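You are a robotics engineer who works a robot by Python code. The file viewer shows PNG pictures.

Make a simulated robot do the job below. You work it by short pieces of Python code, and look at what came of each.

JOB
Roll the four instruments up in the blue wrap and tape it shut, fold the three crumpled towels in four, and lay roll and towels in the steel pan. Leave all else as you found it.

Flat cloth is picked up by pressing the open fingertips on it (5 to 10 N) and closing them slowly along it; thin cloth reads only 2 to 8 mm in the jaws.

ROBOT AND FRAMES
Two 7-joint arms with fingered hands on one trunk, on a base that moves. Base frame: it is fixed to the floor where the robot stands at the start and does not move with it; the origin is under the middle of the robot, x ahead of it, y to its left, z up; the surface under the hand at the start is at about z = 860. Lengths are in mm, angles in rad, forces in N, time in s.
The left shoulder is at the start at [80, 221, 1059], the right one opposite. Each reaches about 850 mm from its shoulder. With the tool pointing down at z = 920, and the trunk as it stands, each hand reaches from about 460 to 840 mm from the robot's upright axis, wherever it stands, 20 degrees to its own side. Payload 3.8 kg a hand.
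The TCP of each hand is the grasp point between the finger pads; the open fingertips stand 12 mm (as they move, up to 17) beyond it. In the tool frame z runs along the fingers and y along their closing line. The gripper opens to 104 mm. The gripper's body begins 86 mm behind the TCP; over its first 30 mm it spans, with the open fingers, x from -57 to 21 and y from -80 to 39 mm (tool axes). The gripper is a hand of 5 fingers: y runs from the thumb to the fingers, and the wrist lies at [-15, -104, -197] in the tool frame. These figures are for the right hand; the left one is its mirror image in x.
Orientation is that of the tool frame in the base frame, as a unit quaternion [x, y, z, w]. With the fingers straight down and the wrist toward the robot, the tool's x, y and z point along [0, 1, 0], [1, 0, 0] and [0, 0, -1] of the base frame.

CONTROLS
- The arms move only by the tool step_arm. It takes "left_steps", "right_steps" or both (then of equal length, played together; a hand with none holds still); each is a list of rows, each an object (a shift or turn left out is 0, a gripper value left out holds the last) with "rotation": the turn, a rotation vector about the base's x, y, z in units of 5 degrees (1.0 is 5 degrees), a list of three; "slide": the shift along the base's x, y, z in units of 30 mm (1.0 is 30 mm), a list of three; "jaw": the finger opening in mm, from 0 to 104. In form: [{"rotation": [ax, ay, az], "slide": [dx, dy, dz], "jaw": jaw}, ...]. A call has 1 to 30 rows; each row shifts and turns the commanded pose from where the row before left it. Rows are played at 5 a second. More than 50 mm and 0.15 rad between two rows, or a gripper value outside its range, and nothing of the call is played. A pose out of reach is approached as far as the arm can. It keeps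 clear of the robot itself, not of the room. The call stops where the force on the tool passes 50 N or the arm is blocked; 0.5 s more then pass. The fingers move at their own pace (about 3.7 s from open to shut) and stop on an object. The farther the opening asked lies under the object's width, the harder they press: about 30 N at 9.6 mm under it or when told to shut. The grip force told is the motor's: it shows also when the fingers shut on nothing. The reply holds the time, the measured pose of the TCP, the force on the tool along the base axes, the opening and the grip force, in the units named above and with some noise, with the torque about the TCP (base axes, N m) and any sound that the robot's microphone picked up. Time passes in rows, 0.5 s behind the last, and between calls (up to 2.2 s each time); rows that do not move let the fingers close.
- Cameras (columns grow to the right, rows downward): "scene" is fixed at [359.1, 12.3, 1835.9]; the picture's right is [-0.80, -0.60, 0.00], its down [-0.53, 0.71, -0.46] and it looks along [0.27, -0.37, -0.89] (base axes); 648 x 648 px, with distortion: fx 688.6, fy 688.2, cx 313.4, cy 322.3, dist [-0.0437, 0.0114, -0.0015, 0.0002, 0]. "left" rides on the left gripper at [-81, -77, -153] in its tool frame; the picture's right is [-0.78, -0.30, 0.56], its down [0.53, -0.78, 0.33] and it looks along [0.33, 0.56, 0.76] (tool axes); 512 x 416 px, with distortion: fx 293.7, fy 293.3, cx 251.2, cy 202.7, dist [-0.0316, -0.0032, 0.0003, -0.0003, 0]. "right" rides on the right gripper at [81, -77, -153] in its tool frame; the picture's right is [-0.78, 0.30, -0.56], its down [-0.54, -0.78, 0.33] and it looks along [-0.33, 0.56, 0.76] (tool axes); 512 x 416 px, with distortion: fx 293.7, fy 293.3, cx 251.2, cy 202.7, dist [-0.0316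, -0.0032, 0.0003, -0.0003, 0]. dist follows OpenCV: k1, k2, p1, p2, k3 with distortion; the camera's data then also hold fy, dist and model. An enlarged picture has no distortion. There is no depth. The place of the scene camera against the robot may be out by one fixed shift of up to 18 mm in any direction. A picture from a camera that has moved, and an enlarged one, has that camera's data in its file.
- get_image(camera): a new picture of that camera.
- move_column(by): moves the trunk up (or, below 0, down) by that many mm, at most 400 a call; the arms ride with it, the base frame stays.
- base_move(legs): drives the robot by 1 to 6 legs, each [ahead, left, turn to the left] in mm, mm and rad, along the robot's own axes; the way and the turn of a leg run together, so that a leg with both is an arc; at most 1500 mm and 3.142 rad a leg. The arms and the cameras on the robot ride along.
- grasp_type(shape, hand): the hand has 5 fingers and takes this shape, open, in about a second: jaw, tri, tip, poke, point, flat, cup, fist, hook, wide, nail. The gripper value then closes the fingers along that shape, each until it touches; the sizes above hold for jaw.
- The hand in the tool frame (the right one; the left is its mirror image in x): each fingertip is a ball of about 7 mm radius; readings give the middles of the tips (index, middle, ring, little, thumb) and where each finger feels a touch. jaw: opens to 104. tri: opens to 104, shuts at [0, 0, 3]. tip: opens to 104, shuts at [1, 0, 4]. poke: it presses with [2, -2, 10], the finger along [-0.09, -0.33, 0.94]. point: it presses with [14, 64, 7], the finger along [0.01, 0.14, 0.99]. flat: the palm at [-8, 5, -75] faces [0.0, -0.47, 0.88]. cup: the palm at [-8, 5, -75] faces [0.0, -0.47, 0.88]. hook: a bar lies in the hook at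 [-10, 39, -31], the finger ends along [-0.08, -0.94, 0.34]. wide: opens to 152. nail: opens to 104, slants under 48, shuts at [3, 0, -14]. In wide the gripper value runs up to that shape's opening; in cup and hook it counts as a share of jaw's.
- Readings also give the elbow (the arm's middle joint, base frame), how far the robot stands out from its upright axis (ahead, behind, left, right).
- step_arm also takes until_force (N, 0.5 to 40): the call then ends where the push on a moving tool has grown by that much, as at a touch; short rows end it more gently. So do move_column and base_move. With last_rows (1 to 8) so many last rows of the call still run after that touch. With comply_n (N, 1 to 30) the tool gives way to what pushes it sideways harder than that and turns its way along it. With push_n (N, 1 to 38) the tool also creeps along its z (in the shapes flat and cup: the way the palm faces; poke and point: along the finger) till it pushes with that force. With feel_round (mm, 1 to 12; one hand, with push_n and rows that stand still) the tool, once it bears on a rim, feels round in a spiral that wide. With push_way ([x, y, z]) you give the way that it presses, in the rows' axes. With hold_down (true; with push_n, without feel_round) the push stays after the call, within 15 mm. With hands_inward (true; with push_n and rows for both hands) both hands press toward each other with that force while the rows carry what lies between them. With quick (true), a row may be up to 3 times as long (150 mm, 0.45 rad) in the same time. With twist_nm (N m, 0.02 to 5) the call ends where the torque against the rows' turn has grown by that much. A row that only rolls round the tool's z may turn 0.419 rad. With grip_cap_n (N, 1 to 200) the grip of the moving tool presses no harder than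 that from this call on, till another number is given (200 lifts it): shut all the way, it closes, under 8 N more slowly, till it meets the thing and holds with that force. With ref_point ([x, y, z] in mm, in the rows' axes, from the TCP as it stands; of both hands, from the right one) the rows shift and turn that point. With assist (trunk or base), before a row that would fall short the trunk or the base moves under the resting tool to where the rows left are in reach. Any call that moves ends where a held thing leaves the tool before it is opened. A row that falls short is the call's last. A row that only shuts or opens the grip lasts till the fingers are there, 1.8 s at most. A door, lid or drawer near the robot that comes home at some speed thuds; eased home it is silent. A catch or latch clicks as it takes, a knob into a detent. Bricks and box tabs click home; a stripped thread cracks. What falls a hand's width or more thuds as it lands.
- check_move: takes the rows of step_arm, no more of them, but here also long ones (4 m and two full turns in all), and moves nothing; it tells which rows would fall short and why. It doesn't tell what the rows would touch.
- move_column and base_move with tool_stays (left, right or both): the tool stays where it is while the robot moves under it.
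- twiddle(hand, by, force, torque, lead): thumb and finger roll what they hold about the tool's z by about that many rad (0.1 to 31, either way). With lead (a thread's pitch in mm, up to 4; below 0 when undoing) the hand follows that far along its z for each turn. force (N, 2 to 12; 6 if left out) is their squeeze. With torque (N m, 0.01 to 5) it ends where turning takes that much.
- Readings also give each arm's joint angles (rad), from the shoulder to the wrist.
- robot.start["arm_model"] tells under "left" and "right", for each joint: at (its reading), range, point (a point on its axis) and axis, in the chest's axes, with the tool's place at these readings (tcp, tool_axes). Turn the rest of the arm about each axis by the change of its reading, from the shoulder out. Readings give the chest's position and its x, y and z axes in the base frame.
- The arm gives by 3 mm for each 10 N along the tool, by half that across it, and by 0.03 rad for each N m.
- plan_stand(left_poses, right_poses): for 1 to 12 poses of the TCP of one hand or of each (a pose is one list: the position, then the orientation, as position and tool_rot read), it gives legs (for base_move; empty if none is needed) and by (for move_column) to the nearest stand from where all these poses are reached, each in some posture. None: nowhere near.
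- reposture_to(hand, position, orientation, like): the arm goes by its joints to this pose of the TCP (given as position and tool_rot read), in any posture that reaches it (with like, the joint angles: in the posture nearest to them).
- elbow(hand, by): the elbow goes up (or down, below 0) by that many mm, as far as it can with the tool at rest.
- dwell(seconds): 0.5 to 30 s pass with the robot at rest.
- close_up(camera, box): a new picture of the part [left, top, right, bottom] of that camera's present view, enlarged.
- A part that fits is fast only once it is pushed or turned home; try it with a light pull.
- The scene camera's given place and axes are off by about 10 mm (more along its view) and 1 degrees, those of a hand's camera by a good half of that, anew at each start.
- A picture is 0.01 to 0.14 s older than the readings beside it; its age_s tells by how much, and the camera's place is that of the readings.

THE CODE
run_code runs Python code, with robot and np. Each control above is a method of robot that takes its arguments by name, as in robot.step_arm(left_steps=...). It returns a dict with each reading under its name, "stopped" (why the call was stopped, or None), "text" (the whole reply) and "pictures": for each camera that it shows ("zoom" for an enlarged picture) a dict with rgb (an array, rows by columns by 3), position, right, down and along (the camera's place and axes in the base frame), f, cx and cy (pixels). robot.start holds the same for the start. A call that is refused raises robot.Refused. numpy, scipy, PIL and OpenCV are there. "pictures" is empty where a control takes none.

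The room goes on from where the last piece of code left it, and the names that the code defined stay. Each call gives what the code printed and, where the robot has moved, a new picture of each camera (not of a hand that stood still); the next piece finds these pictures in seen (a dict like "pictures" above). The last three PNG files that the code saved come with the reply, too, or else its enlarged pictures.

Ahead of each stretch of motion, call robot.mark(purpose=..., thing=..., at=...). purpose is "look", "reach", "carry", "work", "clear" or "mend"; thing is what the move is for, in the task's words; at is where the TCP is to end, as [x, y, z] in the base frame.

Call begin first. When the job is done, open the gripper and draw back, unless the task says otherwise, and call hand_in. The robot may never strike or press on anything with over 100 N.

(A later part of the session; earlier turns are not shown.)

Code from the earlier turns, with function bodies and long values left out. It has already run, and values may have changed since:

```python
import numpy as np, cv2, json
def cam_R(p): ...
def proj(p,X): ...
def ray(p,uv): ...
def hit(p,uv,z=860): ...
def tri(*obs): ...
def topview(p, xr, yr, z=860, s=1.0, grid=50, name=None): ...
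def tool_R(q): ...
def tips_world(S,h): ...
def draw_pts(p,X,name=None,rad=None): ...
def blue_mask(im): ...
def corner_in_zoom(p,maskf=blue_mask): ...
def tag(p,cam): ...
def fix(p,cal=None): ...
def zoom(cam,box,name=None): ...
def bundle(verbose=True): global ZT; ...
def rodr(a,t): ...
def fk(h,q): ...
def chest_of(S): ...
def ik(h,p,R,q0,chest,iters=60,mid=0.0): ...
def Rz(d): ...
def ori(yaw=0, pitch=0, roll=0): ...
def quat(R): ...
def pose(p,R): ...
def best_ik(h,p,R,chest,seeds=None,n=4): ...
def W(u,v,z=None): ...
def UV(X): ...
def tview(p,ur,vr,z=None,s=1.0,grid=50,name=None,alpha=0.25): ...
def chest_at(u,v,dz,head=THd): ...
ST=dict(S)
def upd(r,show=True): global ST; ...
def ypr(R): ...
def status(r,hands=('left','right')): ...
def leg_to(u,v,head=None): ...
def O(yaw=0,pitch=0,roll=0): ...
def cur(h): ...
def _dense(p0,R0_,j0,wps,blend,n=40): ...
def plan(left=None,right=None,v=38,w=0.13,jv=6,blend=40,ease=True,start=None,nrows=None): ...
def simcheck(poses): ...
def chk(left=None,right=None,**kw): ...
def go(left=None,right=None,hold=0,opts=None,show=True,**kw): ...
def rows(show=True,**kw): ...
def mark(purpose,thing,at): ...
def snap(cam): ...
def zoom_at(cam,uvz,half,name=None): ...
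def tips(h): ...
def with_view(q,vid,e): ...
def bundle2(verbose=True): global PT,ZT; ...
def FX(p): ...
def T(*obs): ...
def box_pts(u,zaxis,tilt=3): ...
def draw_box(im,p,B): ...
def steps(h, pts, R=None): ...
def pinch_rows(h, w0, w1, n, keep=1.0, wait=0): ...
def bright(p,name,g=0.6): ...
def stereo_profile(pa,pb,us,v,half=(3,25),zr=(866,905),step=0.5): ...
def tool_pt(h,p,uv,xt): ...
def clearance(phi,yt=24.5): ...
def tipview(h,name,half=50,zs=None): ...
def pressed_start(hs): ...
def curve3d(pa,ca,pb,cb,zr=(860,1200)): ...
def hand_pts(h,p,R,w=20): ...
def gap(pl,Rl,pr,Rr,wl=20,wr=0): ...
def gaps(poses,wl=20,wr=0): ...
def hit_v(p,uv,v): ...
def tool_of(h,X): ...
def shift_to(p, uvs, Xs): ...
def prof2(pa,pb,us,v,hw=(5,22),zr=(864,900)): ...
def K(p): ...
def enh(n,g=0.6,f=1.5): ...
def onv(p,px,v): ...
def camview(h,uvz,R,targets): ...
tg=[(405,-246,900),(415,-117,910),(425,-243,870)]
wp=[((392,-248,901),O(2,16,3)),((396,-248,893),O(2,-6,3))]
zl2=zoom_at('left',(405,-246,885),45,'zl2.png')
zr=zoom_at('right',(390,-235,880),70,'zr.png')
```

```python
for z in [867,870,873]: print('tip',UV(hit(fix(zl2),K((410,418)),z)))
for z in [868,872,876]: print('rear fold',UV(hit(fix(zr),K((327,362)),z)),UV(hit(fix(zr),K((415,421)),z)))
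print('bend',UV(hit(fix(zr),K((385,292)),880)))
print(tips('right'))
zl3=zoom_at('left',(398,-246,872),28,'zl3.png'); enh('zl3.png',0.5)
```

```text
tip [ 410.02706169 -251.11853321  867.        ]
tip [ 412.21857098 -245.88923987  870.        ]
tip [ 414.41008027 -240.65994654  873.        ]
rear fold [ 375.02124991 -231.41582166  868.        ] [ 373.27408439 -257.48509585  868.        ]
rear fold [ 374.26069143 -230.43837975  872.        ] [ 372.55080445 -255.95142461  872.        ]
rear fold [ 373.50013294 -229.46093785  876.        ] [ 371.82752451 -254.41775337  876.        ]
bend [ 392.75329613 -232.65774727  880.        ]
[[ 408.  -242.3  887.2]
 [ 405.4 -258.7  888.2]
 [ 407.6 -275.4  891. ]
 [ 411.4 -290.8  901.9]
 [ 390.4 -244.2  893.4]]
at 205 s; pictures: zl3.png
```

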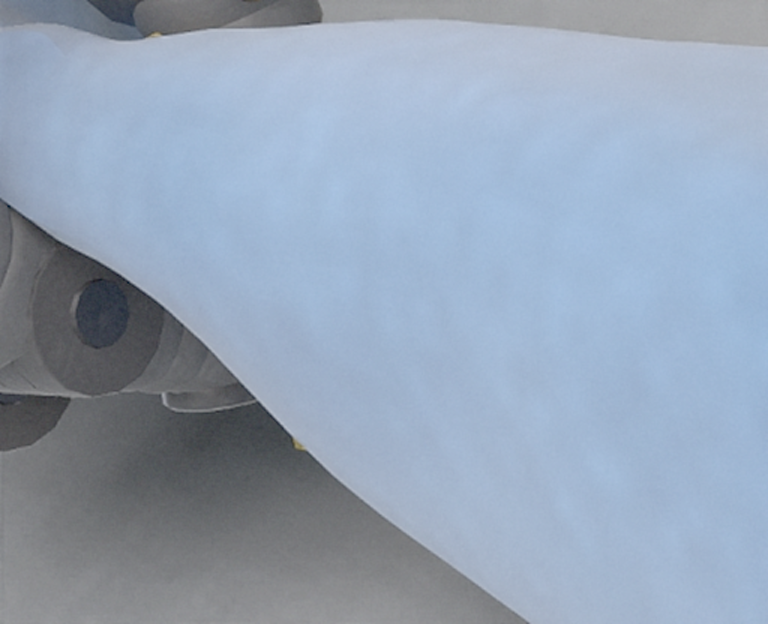

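```python
mark('work','roll',(402,-248,880))
r=go(right=[((402,-248,879),O(2,2,3))],v=2.5,w=0.03,opts=dict(until_force=5))
print(tips('right'),ST['right_touch'])
zl2=zoom_at('left',(405,-246,880),45,'zl2.png'); enh('zl2.png',0.7)
zr=zoom_at('right',(390,-235,880),70,'zr.png'); enh('zr.png',0.6)
```

```text
t 206.1 stopped: stopped in row 5 (right hand): the force on the tool changed by as much as was asked; the commanded pose now lies on the row's line, as far along as the tool got
  right uvz [ 398.8 -248.5  889.8] ypr [ 2.  -2.6  2.9] F [0.4, 0.0, 0.0] w 7.0 gf 25.1 q [ 0.    0.32 -0.78  2.08 -0.19 -1.39  0.84]
  extra {'right_touch': [[5.9, 8.9, 1.0], [-8.5, 5.7, 8.0], None, None, [2.9, -2.5, -7.0]], "right joints allow a turn about the tool's z of": [0.698, -4.363], 'stopped in row 5 (right hand)': "the force on the tool changed by as much as was asked; the commanded pose now lies on the row's line, as far along as the tool got"}
[[ 410.9 -242.8  884.6]
 [ 408.2 -259.1  885.5]
 [ 410.3 -275.8  888.4]
 [ 413.4 -291.2  899.5]
 [ 394.4 -244.7  890.3]] [[5.9, 8.9, 1.0], [-8.5, 5.7, 8.0], None, None, [2.9, -2.5, -7.0]]
at 207 s; pictures: scene, right, zl2.png, zr.png
```

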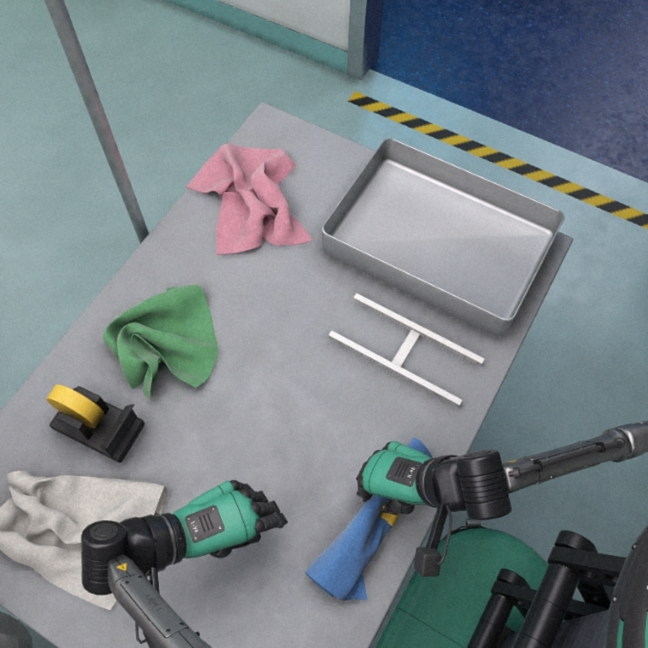

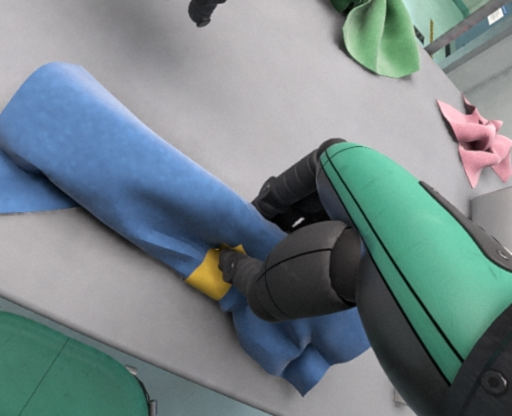

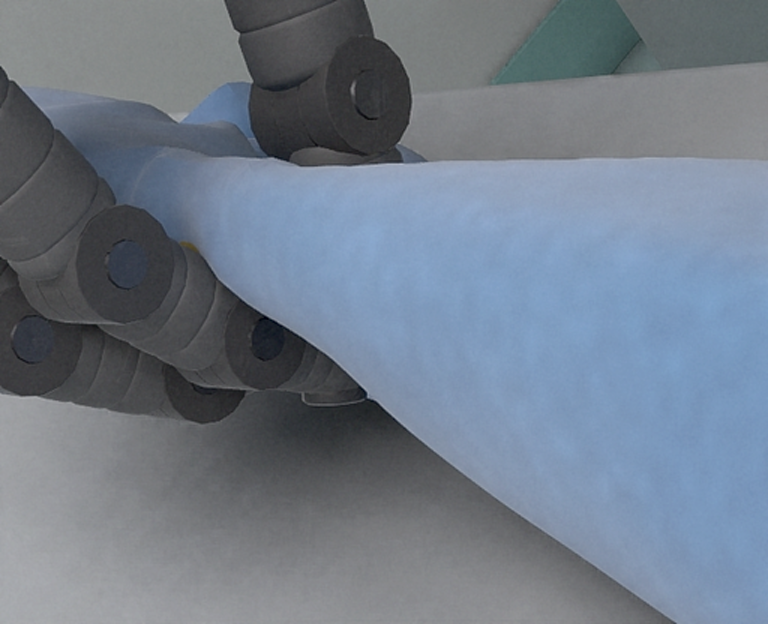

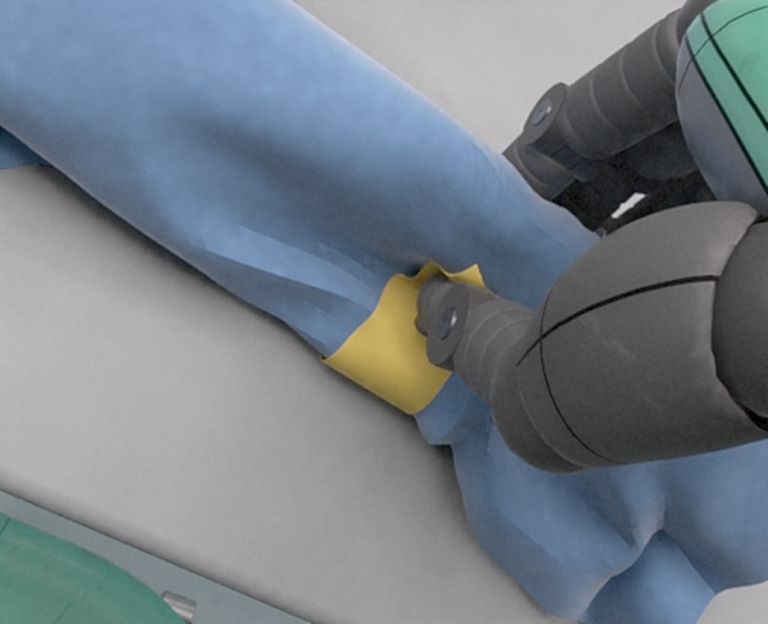

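```python
R2=O(2,2,3)
pts=[((400,-248.4,887.5),None,O(2,0,3)),((401,-248.4,885.5),None,R2),((401,-248.4,885.5),None,R2)]
for w in [12,17,22,28,34,40,46,52,58]:
    pts.append(((401+4*min(1,(w-7)/10)+(w-7)/2+3*(w-7)/51,-248.4+0.03*(w-7)/2,885.5),w,R2))
pts+= [(pts[-1][0],None,R2)]*2
mark('work','roll',pts[-1][0])
r=rows(right_steps=steps('right',pts))
print(tips('right'),ST['right_touch'])
zl=zoom_at('left',(410,-200,885),90,'zl.png'); enh('zl.png',0.8)
zr=zoom_at('right',(405,-235,880),80,'zr.png'); enh('zr.png',0.7)
```

```text
t 209.8 stopped: None
  right uvz [ 431.5 -246.   890.9] ypr [2.1 2.  3. ] F [-2.2, -0.8, 12.0] w 64.0 gf 0.0 q [ 0.05  0.3  -0.78  2.01 -0.22 -1.31  0.84]
  extra {'left_mean force': [0.43, -0.35, -0.53], 'right_mean force': [-0.24, -0.41, 11.39], "right joints allow a turn about the tool's z of": [0.698, -4.189]}
[[ 467.  -238.4  888.8]
 [ 467.8 -256.   887.3]
 [ 468.9 -272.7  891.3]
 [ 471.4 -286.5  901.9]
 [ 387.2 -249.   887.1]] [[5.9, 8.9, 1.0], [-8.5, 5.7, 8.0], None, None, [2.9, -2.5, -7.0]]
at 210 s; pictures: scene, right, zl.png, zr.png
```

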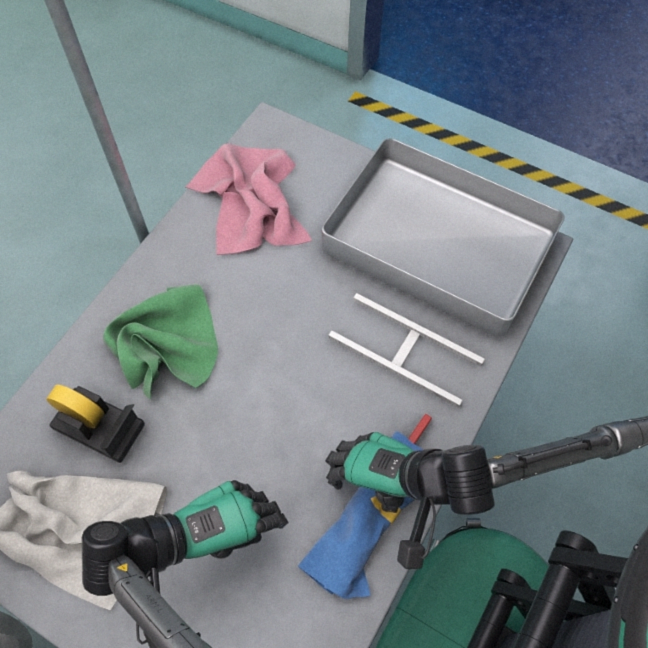

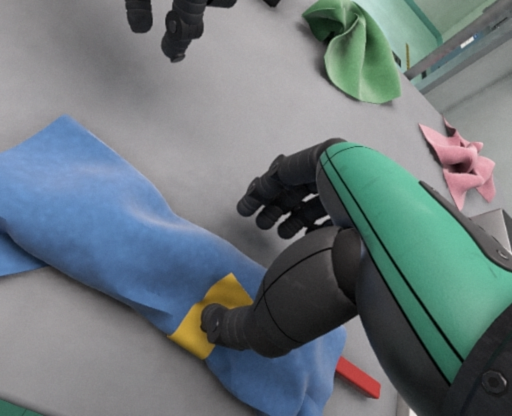

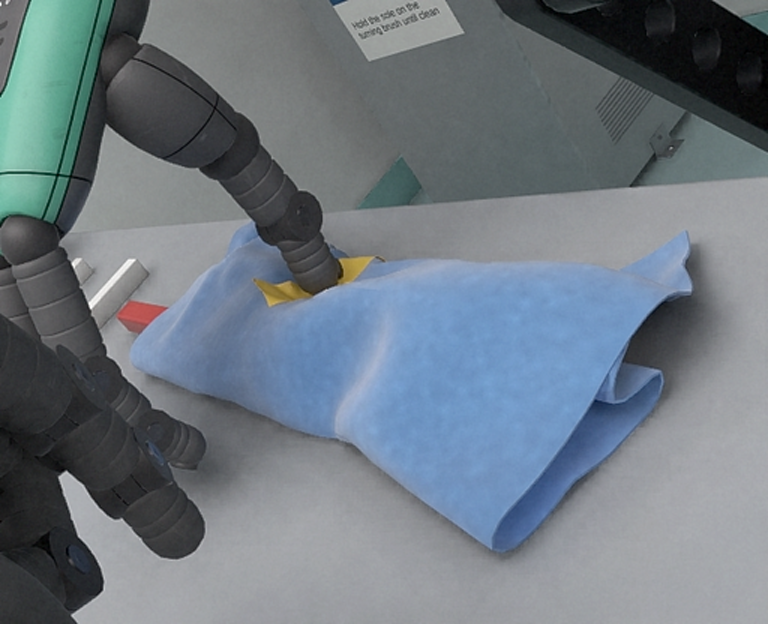

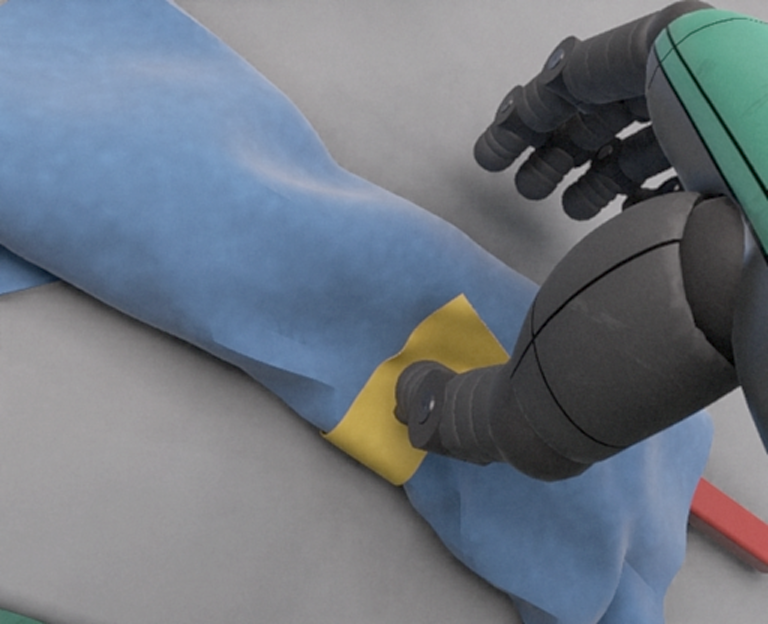

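```python
zs=zoom('scene',[350,385,470,505],'zs.png')
pr=snap('right'); tview(pr,(330,490),(-440,-90),z=878,s=2.6,grid=20,name='tv.png')
zr=zoom('right',[280,300,422,416],'zr.png'); enh('zr.png',0.7)
```

```text
at 211 s; pictures: zs.png, tv.png, zr.png
```

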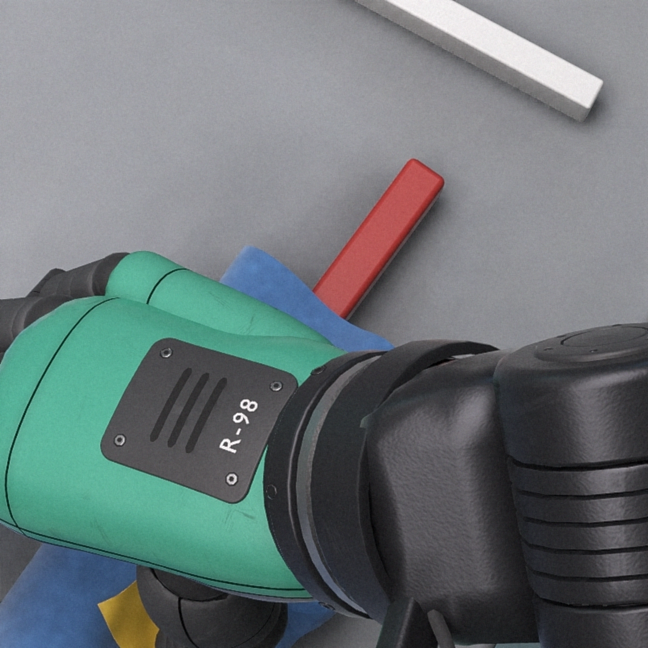

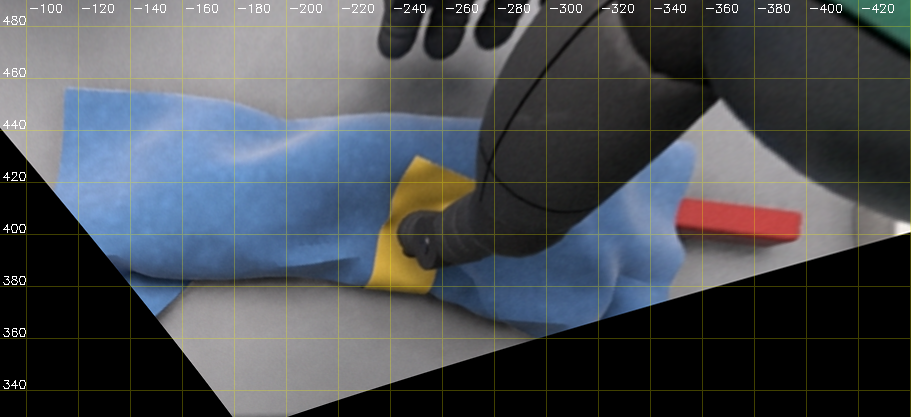

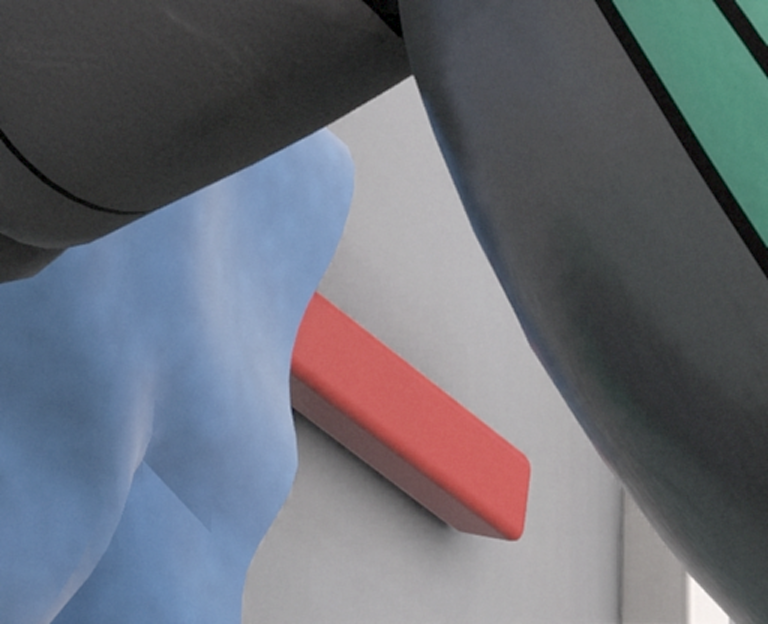

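```python
print('end far',T((zs,(413,159)),(zr,K((528,462)))),'end near',T((zs,(443,180)),(zr,K((520,538)))))
print('far edge',curve3d(zs,[(400,177),(370,216),(340,256),(316,288)],zr,[K((540,472)),K((528,462)),K((318,293)),K((290,270))],zr=(860,900)))
print('near edge',curve3d(zs,[(430,197),(400,238),(370,279),(345,312)],zr,[K((530,547)),K((520,538)),K((292,372)),K((260,349))],zr=(860,900)))
print('cloth front corner',T((zs,(247,245)),(zr,K((350,160)))))
zr5=zoom_at('right',(405,-235,880),80)
print('tape front L',T((zr5,K((463,294))),(zs,(98,604))))
zl4=zoom_at('left',(410,-260,882),55,'zl4.png'); enh('zl4.png',1.0)
zl5=zoom_at('left',(415,-117,880),55,'zl5.png'); enh('zl5.png',0.8)
```

```text
end far (array([ 407.8, -402.5,  874.9]), array([1.1, 1.1])) end near (array([ 397.9, -401.3,  875. ]), array([1., 1.]))
far edge [[ 407.2 -394.1  880.5    0.4]
 [ 409.1 -380.   880.     0.5]
 [ 410.9 -365.4  880.5    0.6]
 [ 412.3 -353.8  881.     0.3]]
near edge [[ 397.5 -393.6  879.5    0.8]
 [ 399.3 -379.   879.     1. ]
 [ 401.  -364.5  878.5    0.4]
 [ 402.6 -353.1  877.5    0.7]]
cloth front corner (array([ 434. , -356.2,  877.9]), array([0.3, 0.3]))
tape front L (array([ 420.9, -246.7,  888.5]), array([0., 0.]))
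at 211 s; pictures: zl4.png, zl5.png
```

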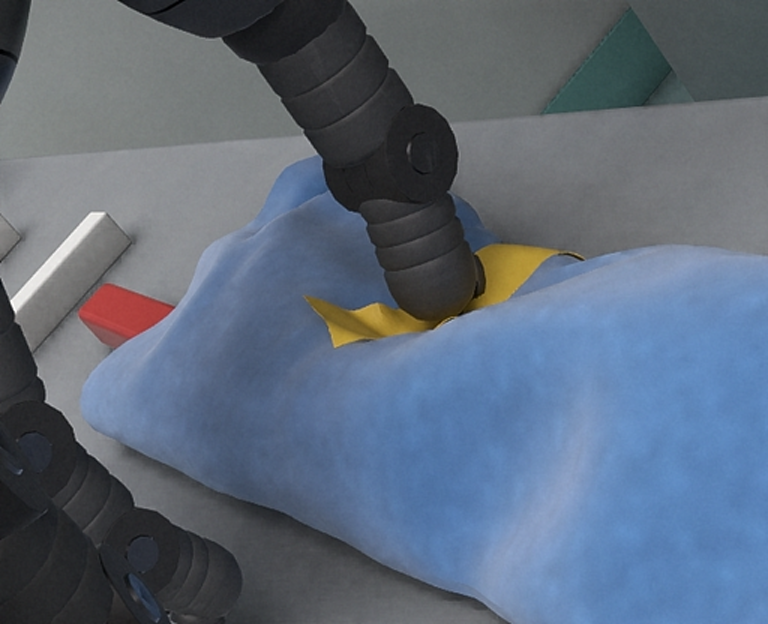

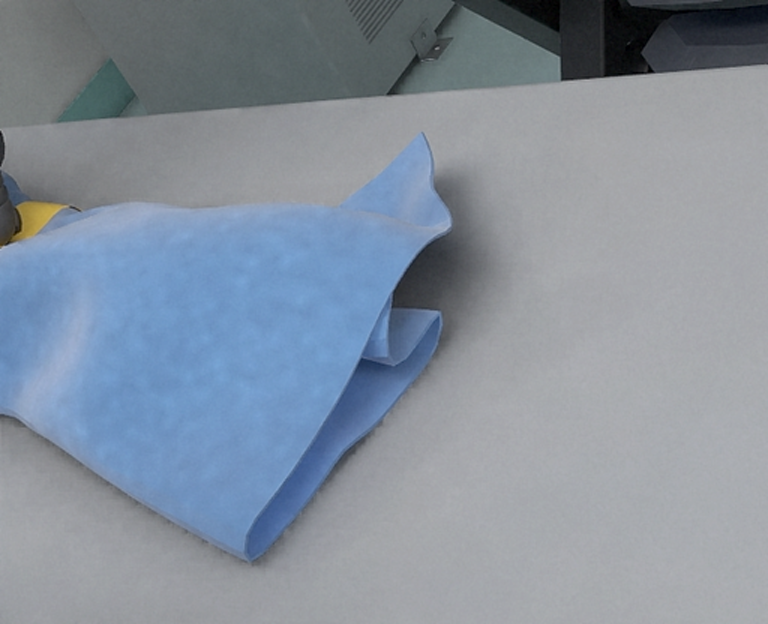

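```python
for v in [-245,-249,-253]: print(onv(zl4,K((432,282)),v), onv(zl4,K((336,347)),v+2))
# thumb ball in tool frame at opening 50
def tcp_for(ptool,uvz,R): return UV(W(*uvz)-R@np.array(ptool,float))
Rp=O(62,28,0); th=np.array([0,-32.5,3.5])
A=tcp_for(th,(400.5,-416,875.5),Rp); B=tcp_for(th,(408.5,-352,875.5),Rp); print(A,B)
Rl=O(-80,12,0)
wr=[((432,-262,915),O(10,6,2),58),(A+[3,6,32],O(55,24,0),50),(A+[0,0,3],Rp,50)]
wl=[((500,-140,919),O(-118,25,0),20),((440,-205,918),O(-92,16,0),4),((402,-240,905),Rl,2)]
out,poses=plan(left=wl,right=wr,v=28,w=0.12); print(gaps(poses,20,50)); chk(left=wl,right=wr,v=28,w=0.12)
print(gap(W(402,-240,892),Rl,W(*B),Rp,2,50))
for nm,pt in [('thumb base',(0,-68,-50)),('body',(-18,-80,-86)),('wrist',(-15,-104,-197)),('cam',(81,-77,-153)),('index',(6,32,4)),('ring',(-28,33,0))]:
    print(nm,UV(W(*A)+Rp@np.array(pt)).round(),UV(W(*B)+Rp@np.array(pt)).round())
```

```text
[ 405.6 -245.   886.5] [ 427.  -243.   893.6]
[ 403.8 -249.   884.5] [ 425.5 -247.   891.7]
[ 402.1 -253.   882.4] [ 424.1 -251.   889.7]
[ 413.20044814 -392.11393107  893.84814237] [ 421.20044814 -328.11393107  893.84814237]
[69, 68, 64, 66, 70, 75, 80, 86, 91, 94, 90, 77, 71]
 sim left err 0.0 margin 0.24 q [ 1.23  0.76 -1.91  1.89 -1.72  0.29  2.76] elbow [ 282.  174. 1229.]
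 sim right err 0.0 margin 0.31 q [ 1.13  1.26 -2.    1.88  0.45  0.36  0.49] elbow [ 168. -719. 1255.]
 rows 12
every row is in reach
left fingertips at the last pose, as now bent (base frame): [[427.0, -224.0, 905.0], [427.0, -190.0, 950.0], [441.0, -180.0, 957.0], [451.0, -175.0, 964.0], [417.0, -186.0, 898.0]]
right fingertips at the last pose, as now bent (base frame): [[454.0, -323.0, 905.0], [469.0, -330.0, 905.0], [485.0, -337.0, 909.0], [496.0, -347.0, 921.0], [435.0, -382.0, 872.0]]
14.3068726183375
thumb base [ 374. -466.  906.] [ 382. -402.  906.]
body [ 377. -499.  932.] [ 385. -435.  932.]
wrist [ 340. -562. 1019.] [ 348. -498. 1019.]
cam [ 276. -478.  993.] [ 284. -414.  993.]
index [ 422. -363.  905.] [ 430. -299.  905.]
ring [ 452. -380.  909.] [ 460. -316.  909.]
at 211 s; pictures: scene
```

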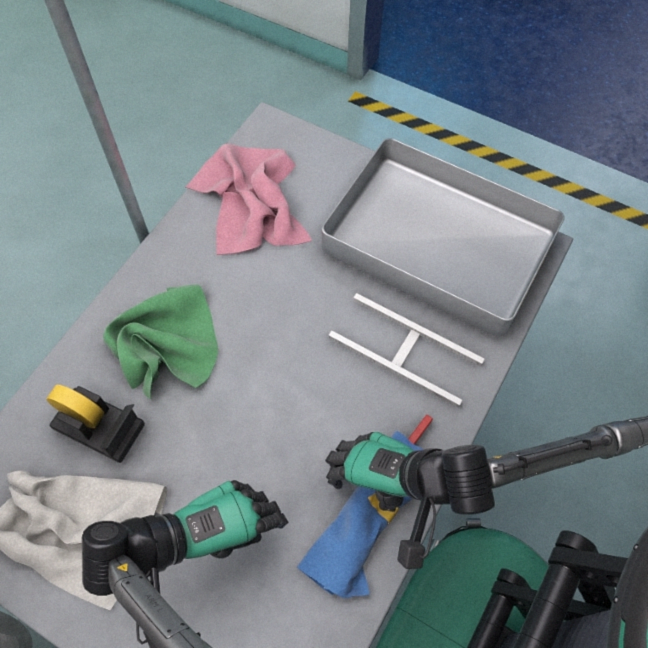

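```python
Rl=O(-88,16,0)
wr=[((432,-260,916),O(10,6,2),58),(A+[3,4,32],O(55,24,0),50),(A+[0,0,2],Rp,50)]
wl=[((502,-138,919),O(-119,25,0),20),((440,-205,916),O(-97,19,0),4),((403,-238,899),Rl,2)]
mark('mend','red instrument that slid out of the roll',A)
r=go(left=wl,right=wr,v=[14,28,12],w=0.12,blend=15)
r=go(left=[((403,-238,884),Rl)],v=3,opts=dict(until_force=5))
print(tips('right'),tips('left'))
zr=zoom_at('right',(403,-385,875),60,'zr.png'); enh('zr.png',0.7)
zl=zoom_at('left',(405,-260,880),70,'zl.png'); enh('zl.png',0.8)
```

```text
t 214.6 stopped: None
  left uvz [ 403.5 -237.5  898.6] ypr [-88.   16.   -0.2] F [0.4, -0.1, -0.3] w 0.8 gf 0.2 q [ 1.3   0.73 -2.01  1.79 -0.84  0.28  1.84]
  right uvz [ 414.  -392.8  890.4] ypr [61.7 28.6  0.1] F [0.0, -1.2, 1.2] w 50.3 gf 0.2 q [ 1.17  1.24 -2.07  1.85  0.55  0.4   0.39]
  extra {'right_touch': [None, None, None, None, [4.5, -36.2, 12.1]], "left joints allow a turn about the tool's z of": [4.712, -3.316], "right joints allow a turn about the tool's z of": [0.349, -4.189]}
t 216.2 stopped: stopped in row 6 (left hand): the force on the tool changed by as much as was asked; the commanded pose now lies on the row's line, as far along as the tool got
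  left uvz [ 403.8 -238.6  891.5] ypr [-88.   15.8   0.2] F [0.1, -0.1, 1.6] w 0.4 gf 0.0 q [ 1.29  0.71 -2.02  1.77 -0.84  0.27  1.83]
  extra {'right_touch': [None, None, None, None, [4.0, -36.2, 12.6]], "left joints allow a turn about the tool's z of": [4.712, -3.316], 'stopped in row 6 (left hand)': "the force on the tool changed by as much as was asked; the commanded pose now lies on the row's line, as far along as the tool got"}
[[ 422.7 -364.   902.3]
 [ 437.7 -372.4  902.3]
 [ 452.  -380.9  906.5]
 [ 461.8 -391.9  917.6]
 [ 400.8 -416.2  872.6]] [[ 403.  -247.8  889. ]
 [ 412.  -221.   935.6]
 [ 428.3 -215.9  942.9]
 [ 438.5 -213.1  949.7]
 [ 403.6 -231.1  886.2]]
at 216 s; pictures: scene, right, left, zr.png, zl.png
```

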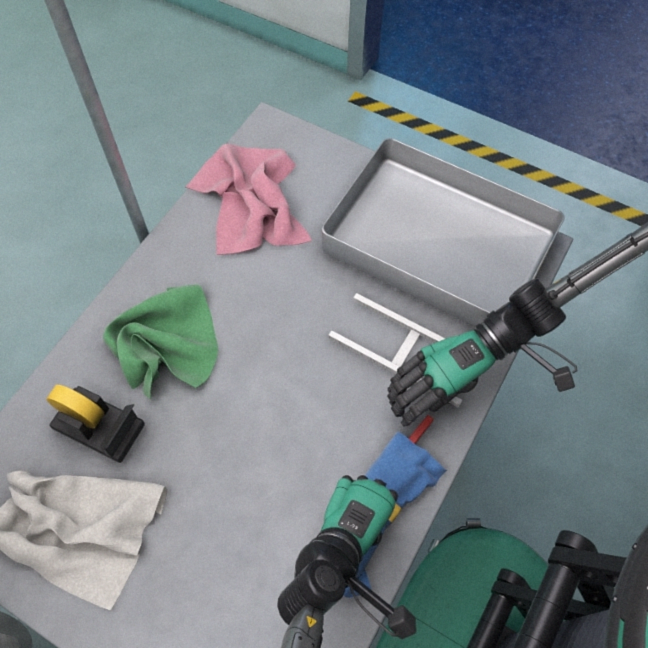

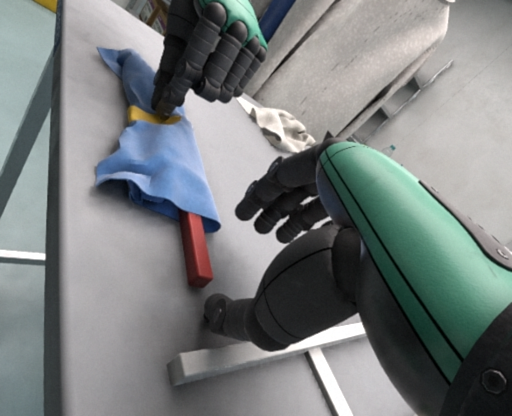

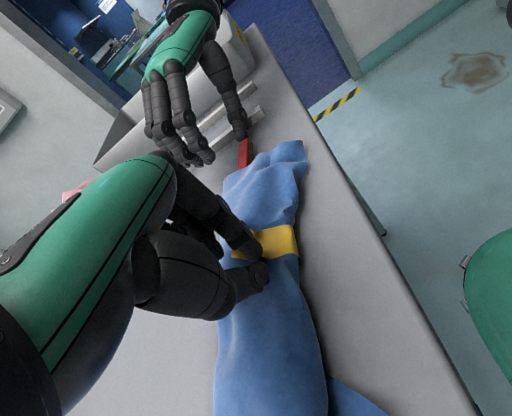

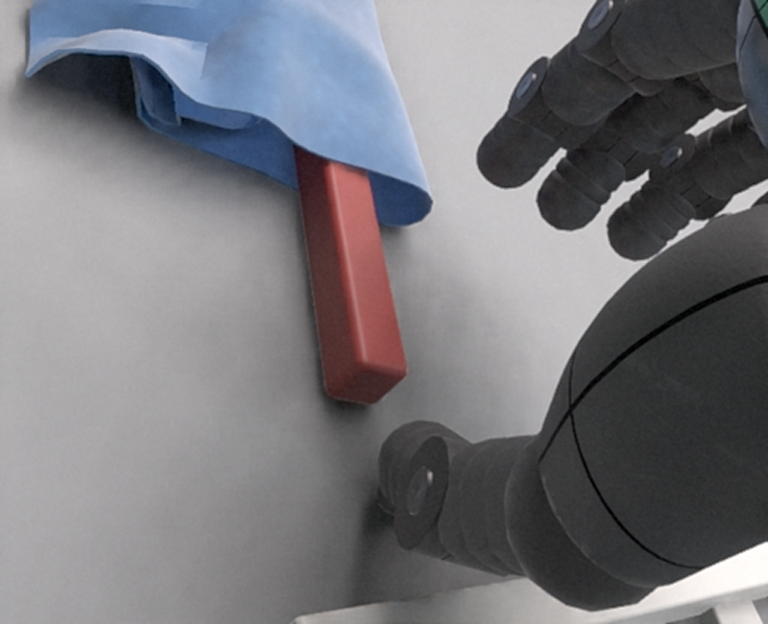

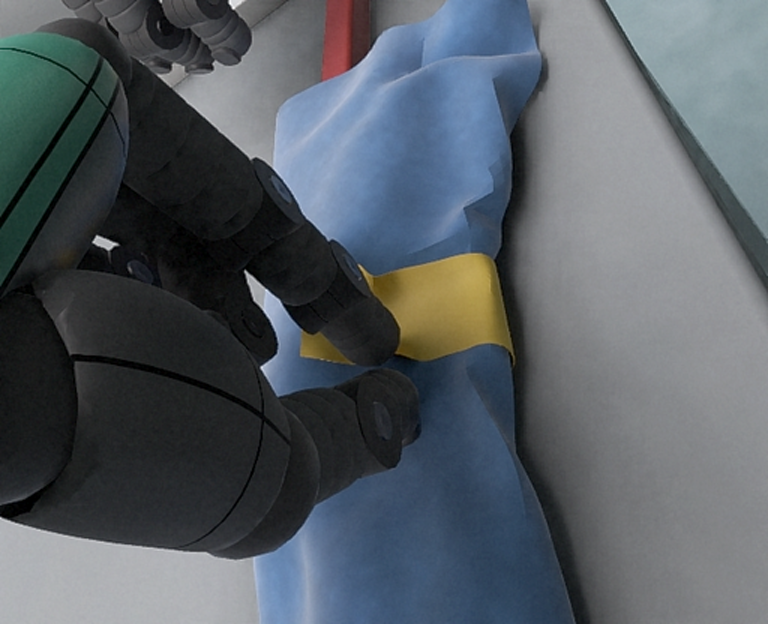

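```python
pz=fix(zr)
print('ball',UV(hit(pz,K((420,463)),873.5)))
print('top end corners',UV(hit(pz,K((360,362)),878.5)),UV(hit(pz,K((405,370)),878.5)),'top inner',UV(hit(pz,K((325,160)),879.5)),UV(hit(pz,K((368,172)),879.5)))
print('bottom corners',UV(hit(pz,K((325,395)),867)),UV(hit(pz,K((373,404)),867)))
print('bottom layer edge',UV(hit(pz,K((297,190)),867)),UV(hit(pz,K((395,225)),867)),UV(hit(pz,K((150,128)),867)))
print('top layer edge',UV(hit(pz,K((300,146)),881)),UV(hit(pz,K((365,168)),881)),'tail corner',UV(hit(pz,K((28,76)),870)))
```

```text
ball [ 400.26909327 -416.62847799  873.5       ]
top end corners [ 388.98488434 -400.21748458  878.5       ] [ 398.79740947 -401.25892802  878.5       ] top inner [ 394.79585059 -351.96212255  879.5       ] [ 405.91178586 -352.37661693  879.5       ]
bottom corners [ 389.44199307 -399.69344925  867.        ] [ 399.82000309 -401.22453299  867.        ]
bottom layer edge [ 396.53187431 -349.4469342   867.        ] [ 422.24825856 -353.9633123   867.        ] [ 364.43707078 -341.04961124  867.        ]
top layer edge [ 387.84368672 -351.35698948  881.        ] [ 403.80290617 -353.06243442  881.        ] tail corner [ 340.34140518 -338.44559761  870.        ]
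at 216 s; pictures: none, as the robot has not moved
```

```python
Rp=cur('right')[1]
P1=tcp_for(th,(393.6,-409.5,874.5),Rp); P2=tcp_for(th,(401.8,-343,875),Rp); print(P1,P2)
mark('mend','red instrument that slid out of the roll',P2)
r=go(left=[((403.8,-238.6,890),None),((403.8,-238.6,890),None)],right=[(P1,Rp),(P2,Rp)],v=[4,5],blend=2,opts=dict(until_force=8))
print(tips('right'))
zr=zoom_at('right',(400,-345,875),60,'zr.png'); enh('zr.png',0.7)
zl=zoom_at('left',(405,-300,880),70,'zl.png'); enh('zl.png',0.8)
```

```text
[ 406.4161669  -385.84974177  893.07178375] [ 414.6161669  -319.34974177  893.57178375]
t 220.1 stopped: None
  left uvz [ 403.6 -238.1  891.4] ypr [-88.   15.8   0.2] F [0.5, -0.7, 3.5] w 0.8 gf 0.0 q [ 1.29  0.71 -2.01  1.77 -0.84  0.27  1.83]
  right uvz [ 414.6 -318.8  892.9] ypr [61.7 28.6 -0. ] F [0.0, -1.1, -0.4] w 50.3 gf 0.0 q [ 0.93  1.12 -1.8   1.92  0.76  0.19  0.15]
  extra {"left joints allow a turn about the tool's z of": [4.712, -3.316], "right joints allow a turn about the tool's z of": [0.0, -4.363]}
[[ 423.7 -289.9  904.4]
 [ 438.7 -298.3  904.5]
 [ 453.  -306.8  908.7]
 [ 462.9 -317.8  919.8]
 [ 401.  -343.3  874.3]]
at 221 s; pictures: scene, right, zr.png, zl.png
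```

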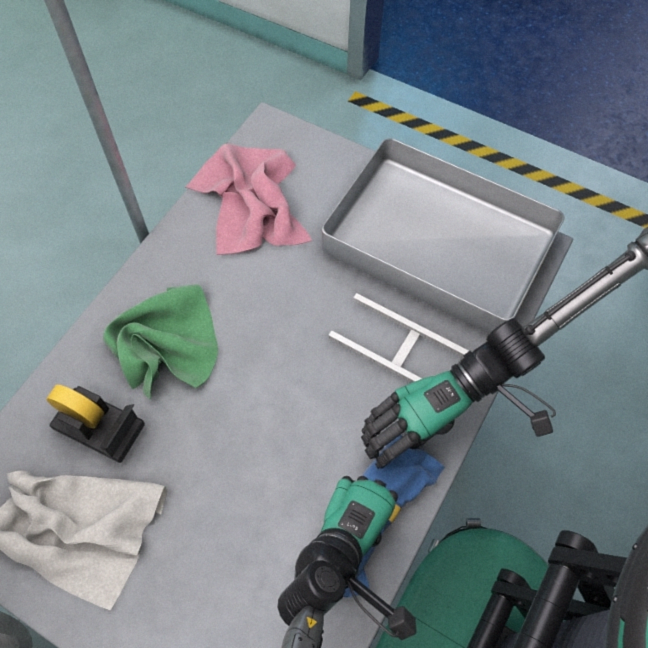

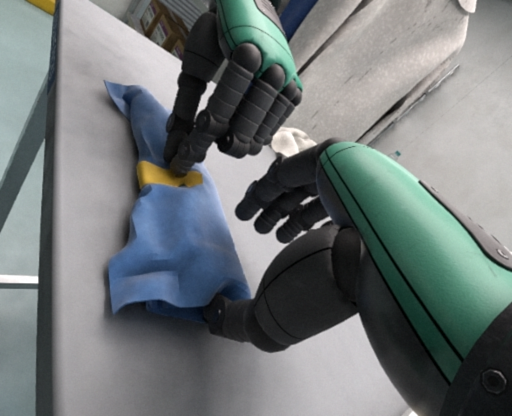

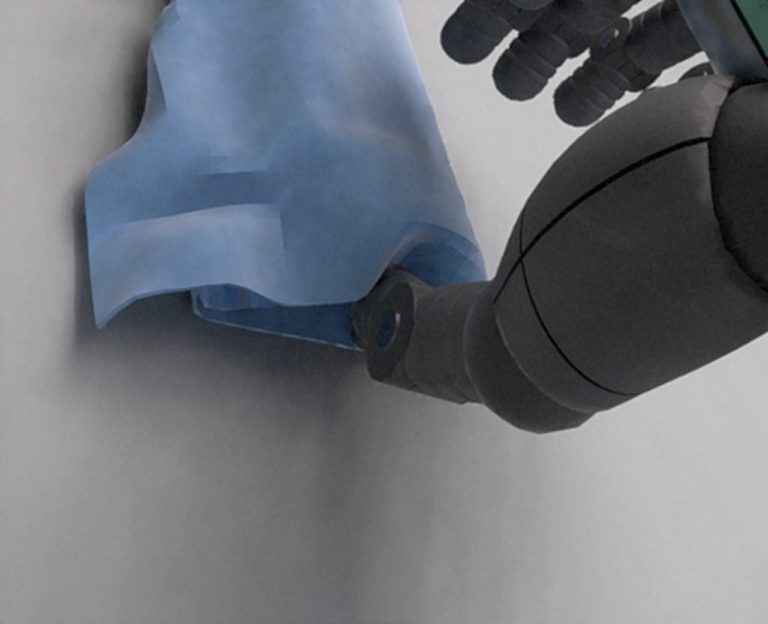

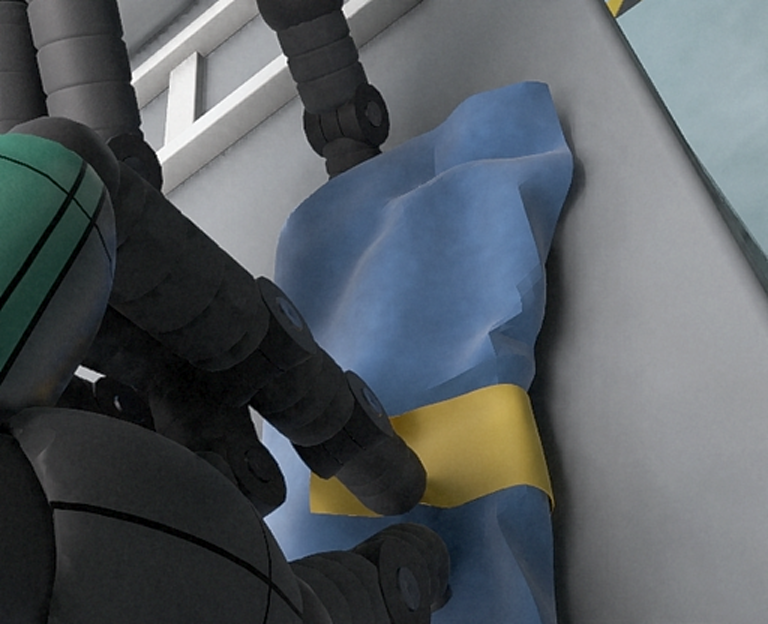

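```python
P3=tcp_for(th,(402.3,-336.5,875),Rp); P4=tcp_for(th,(399.5,-366,877),Rp); P5=P4+[6,-12,40]
mark('mend','red instrument that slid out of the roll',P3)
r=go(right=[(P3,Rp)],v=4,opts=dict(until_force=8))
mark('work','tape on the roll',(397,-238,888))
r=go(left=[((403.6,-238.4,887.5),None),((397,-238.4,887.5),None)],right=[(P4,Rp),(P5,O(55,24,0))],v=[8,10],blend=6,start=pressed_start(['left']))
zr=zoom_at('right',(400,-330,875),70,'zr.png'); enh('zr.png',0.7)
```

```text
t 221.3 stopped: None
  right uvz [ 415.9 -313.   893.8] ypr [61.5 28.2  0.3] F [-0.3, -1.0, -0.8] w 50.3 gf 0.2 q [ 0.93  1.11 -1.78  1.92  0.78  0.17  0.14]
  extra {'left_touch': [None, None, None, None, [-1.1, -12.7, 12.5]], "right joints allow a turn about the tool's z of": [0.0, -4.538]}
t 223.6 stopped: None
  left uvz [ 398.4 -238.2  890.6] ypr [-88.1  15.8   0.4] F [1.4, 0.9, 7.2] w 0.8 gf 0.0 q [ 1.3   0.72 -2.03  1.79 -0.85  0.25  1.84]
  right uvz [ 418.1 -354.2  935.6] ypr [54.8 24.   0. ] F [-0.4, -0.5, -0.7] w 50.3 gf 0.2 q [ 0.8   1.3  -1.54  2.11  0.85 -0.02  0.12]
  extra {"left joints allow a turn about the tool's z of": [4.712, -3.316], "right joints allow a turn about the tool's z of": [0.0, 0.0]}
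at 224 s; pictures: scene, right, left, zr.png
```

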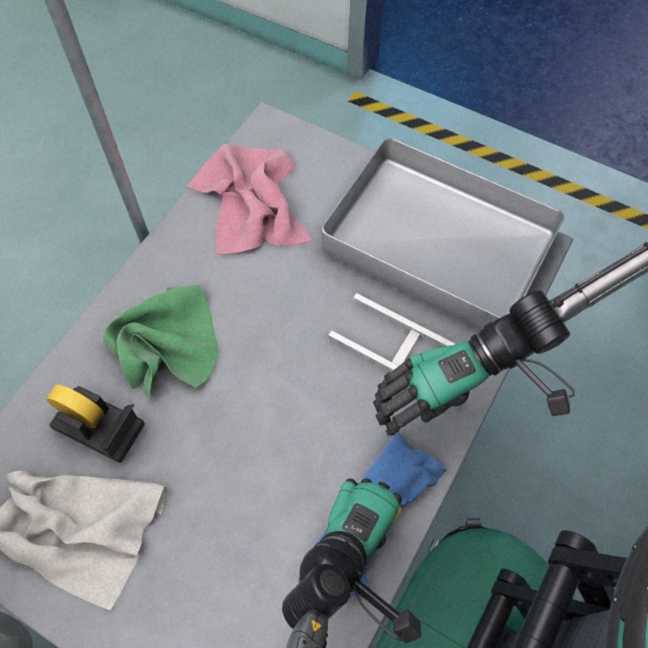

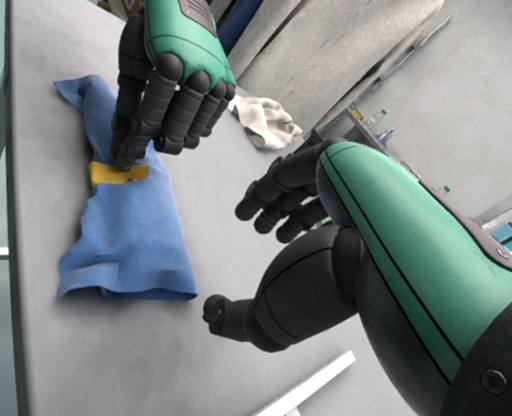

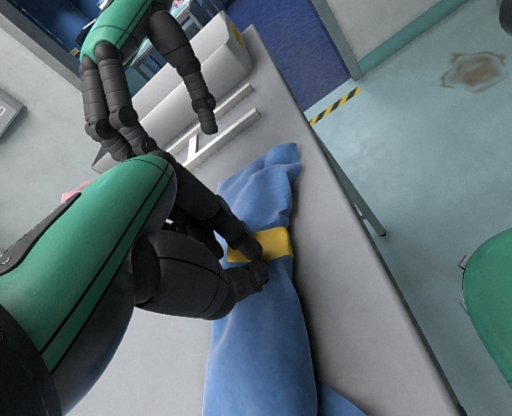

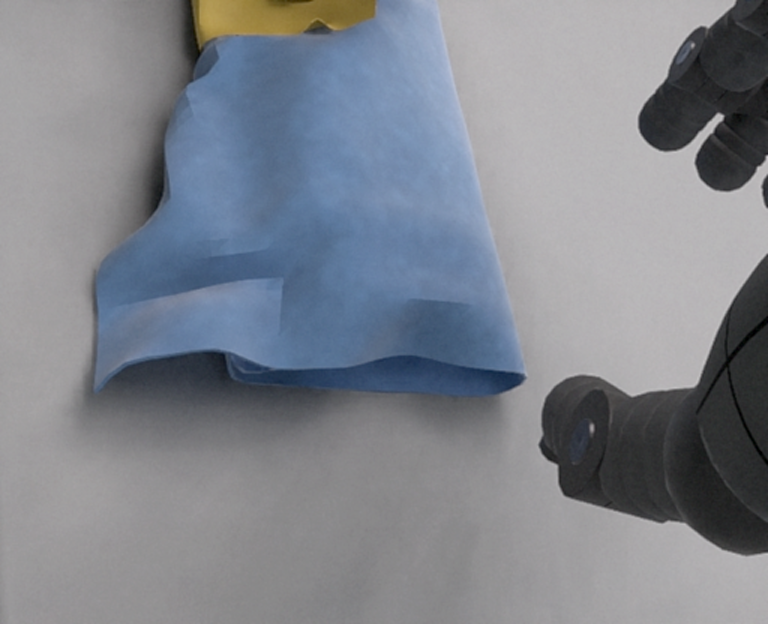

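```python
zw=zoom('scene',[0,440,185,625],'zw.png'); zg=zoom('scene',[85,265,240,420],'zg.png'); zp=zoom('scene',[175,125,325,275],'zp.png')
```

```text
at 224 s; pictures: zw.png, zg.png, zp.png
```

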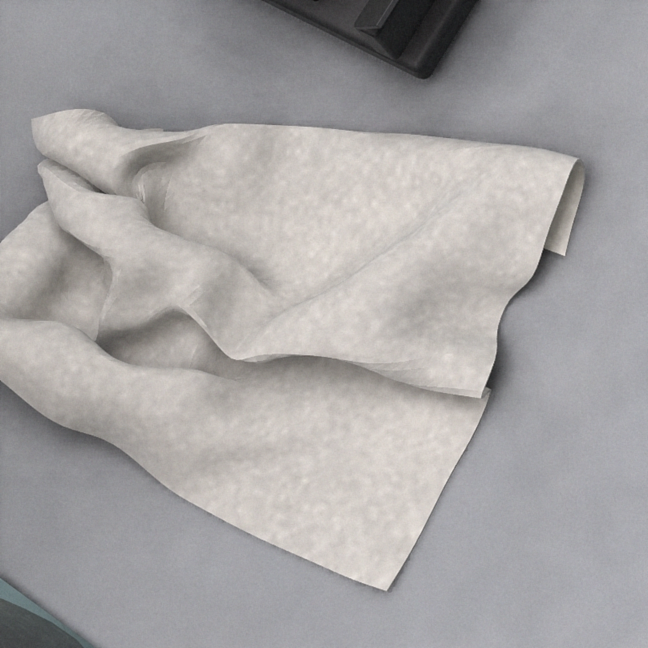

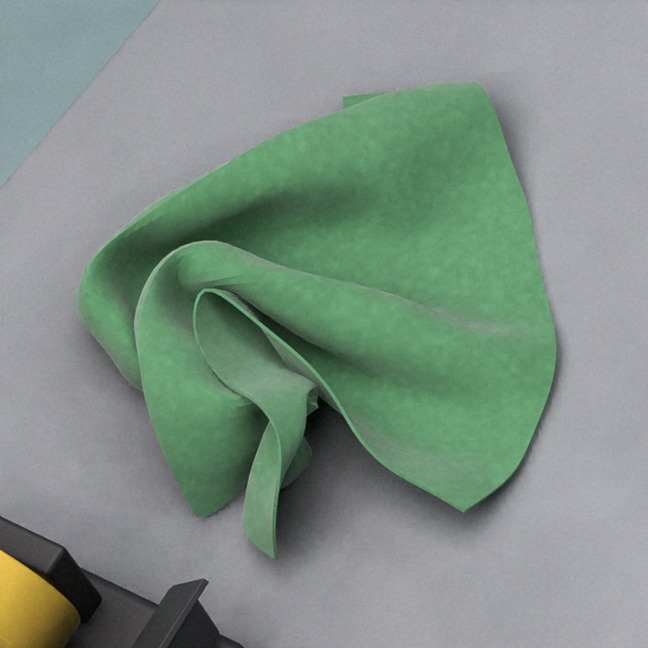

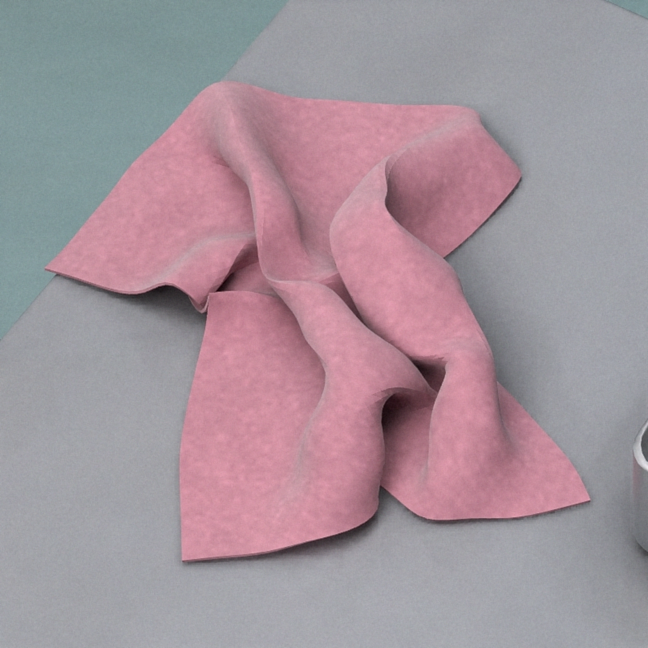

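```python
tview(zw,(610,930),(-160,140),z=868,s=2.6,grid=20,name='tw.png',alpha=0.15)
tview(zg,(680,960),(-460,-170),z=868,s=2.8,grid=20,name='tg.png',alpha=0.15)
tview(zp,(690,1010),(-760,-450),z=868,s=2.6,grid=20,name='tp.png',alpha=0.15)
```

```text
at 224 s; pictures: tw.png, tg.png, tp.png
```

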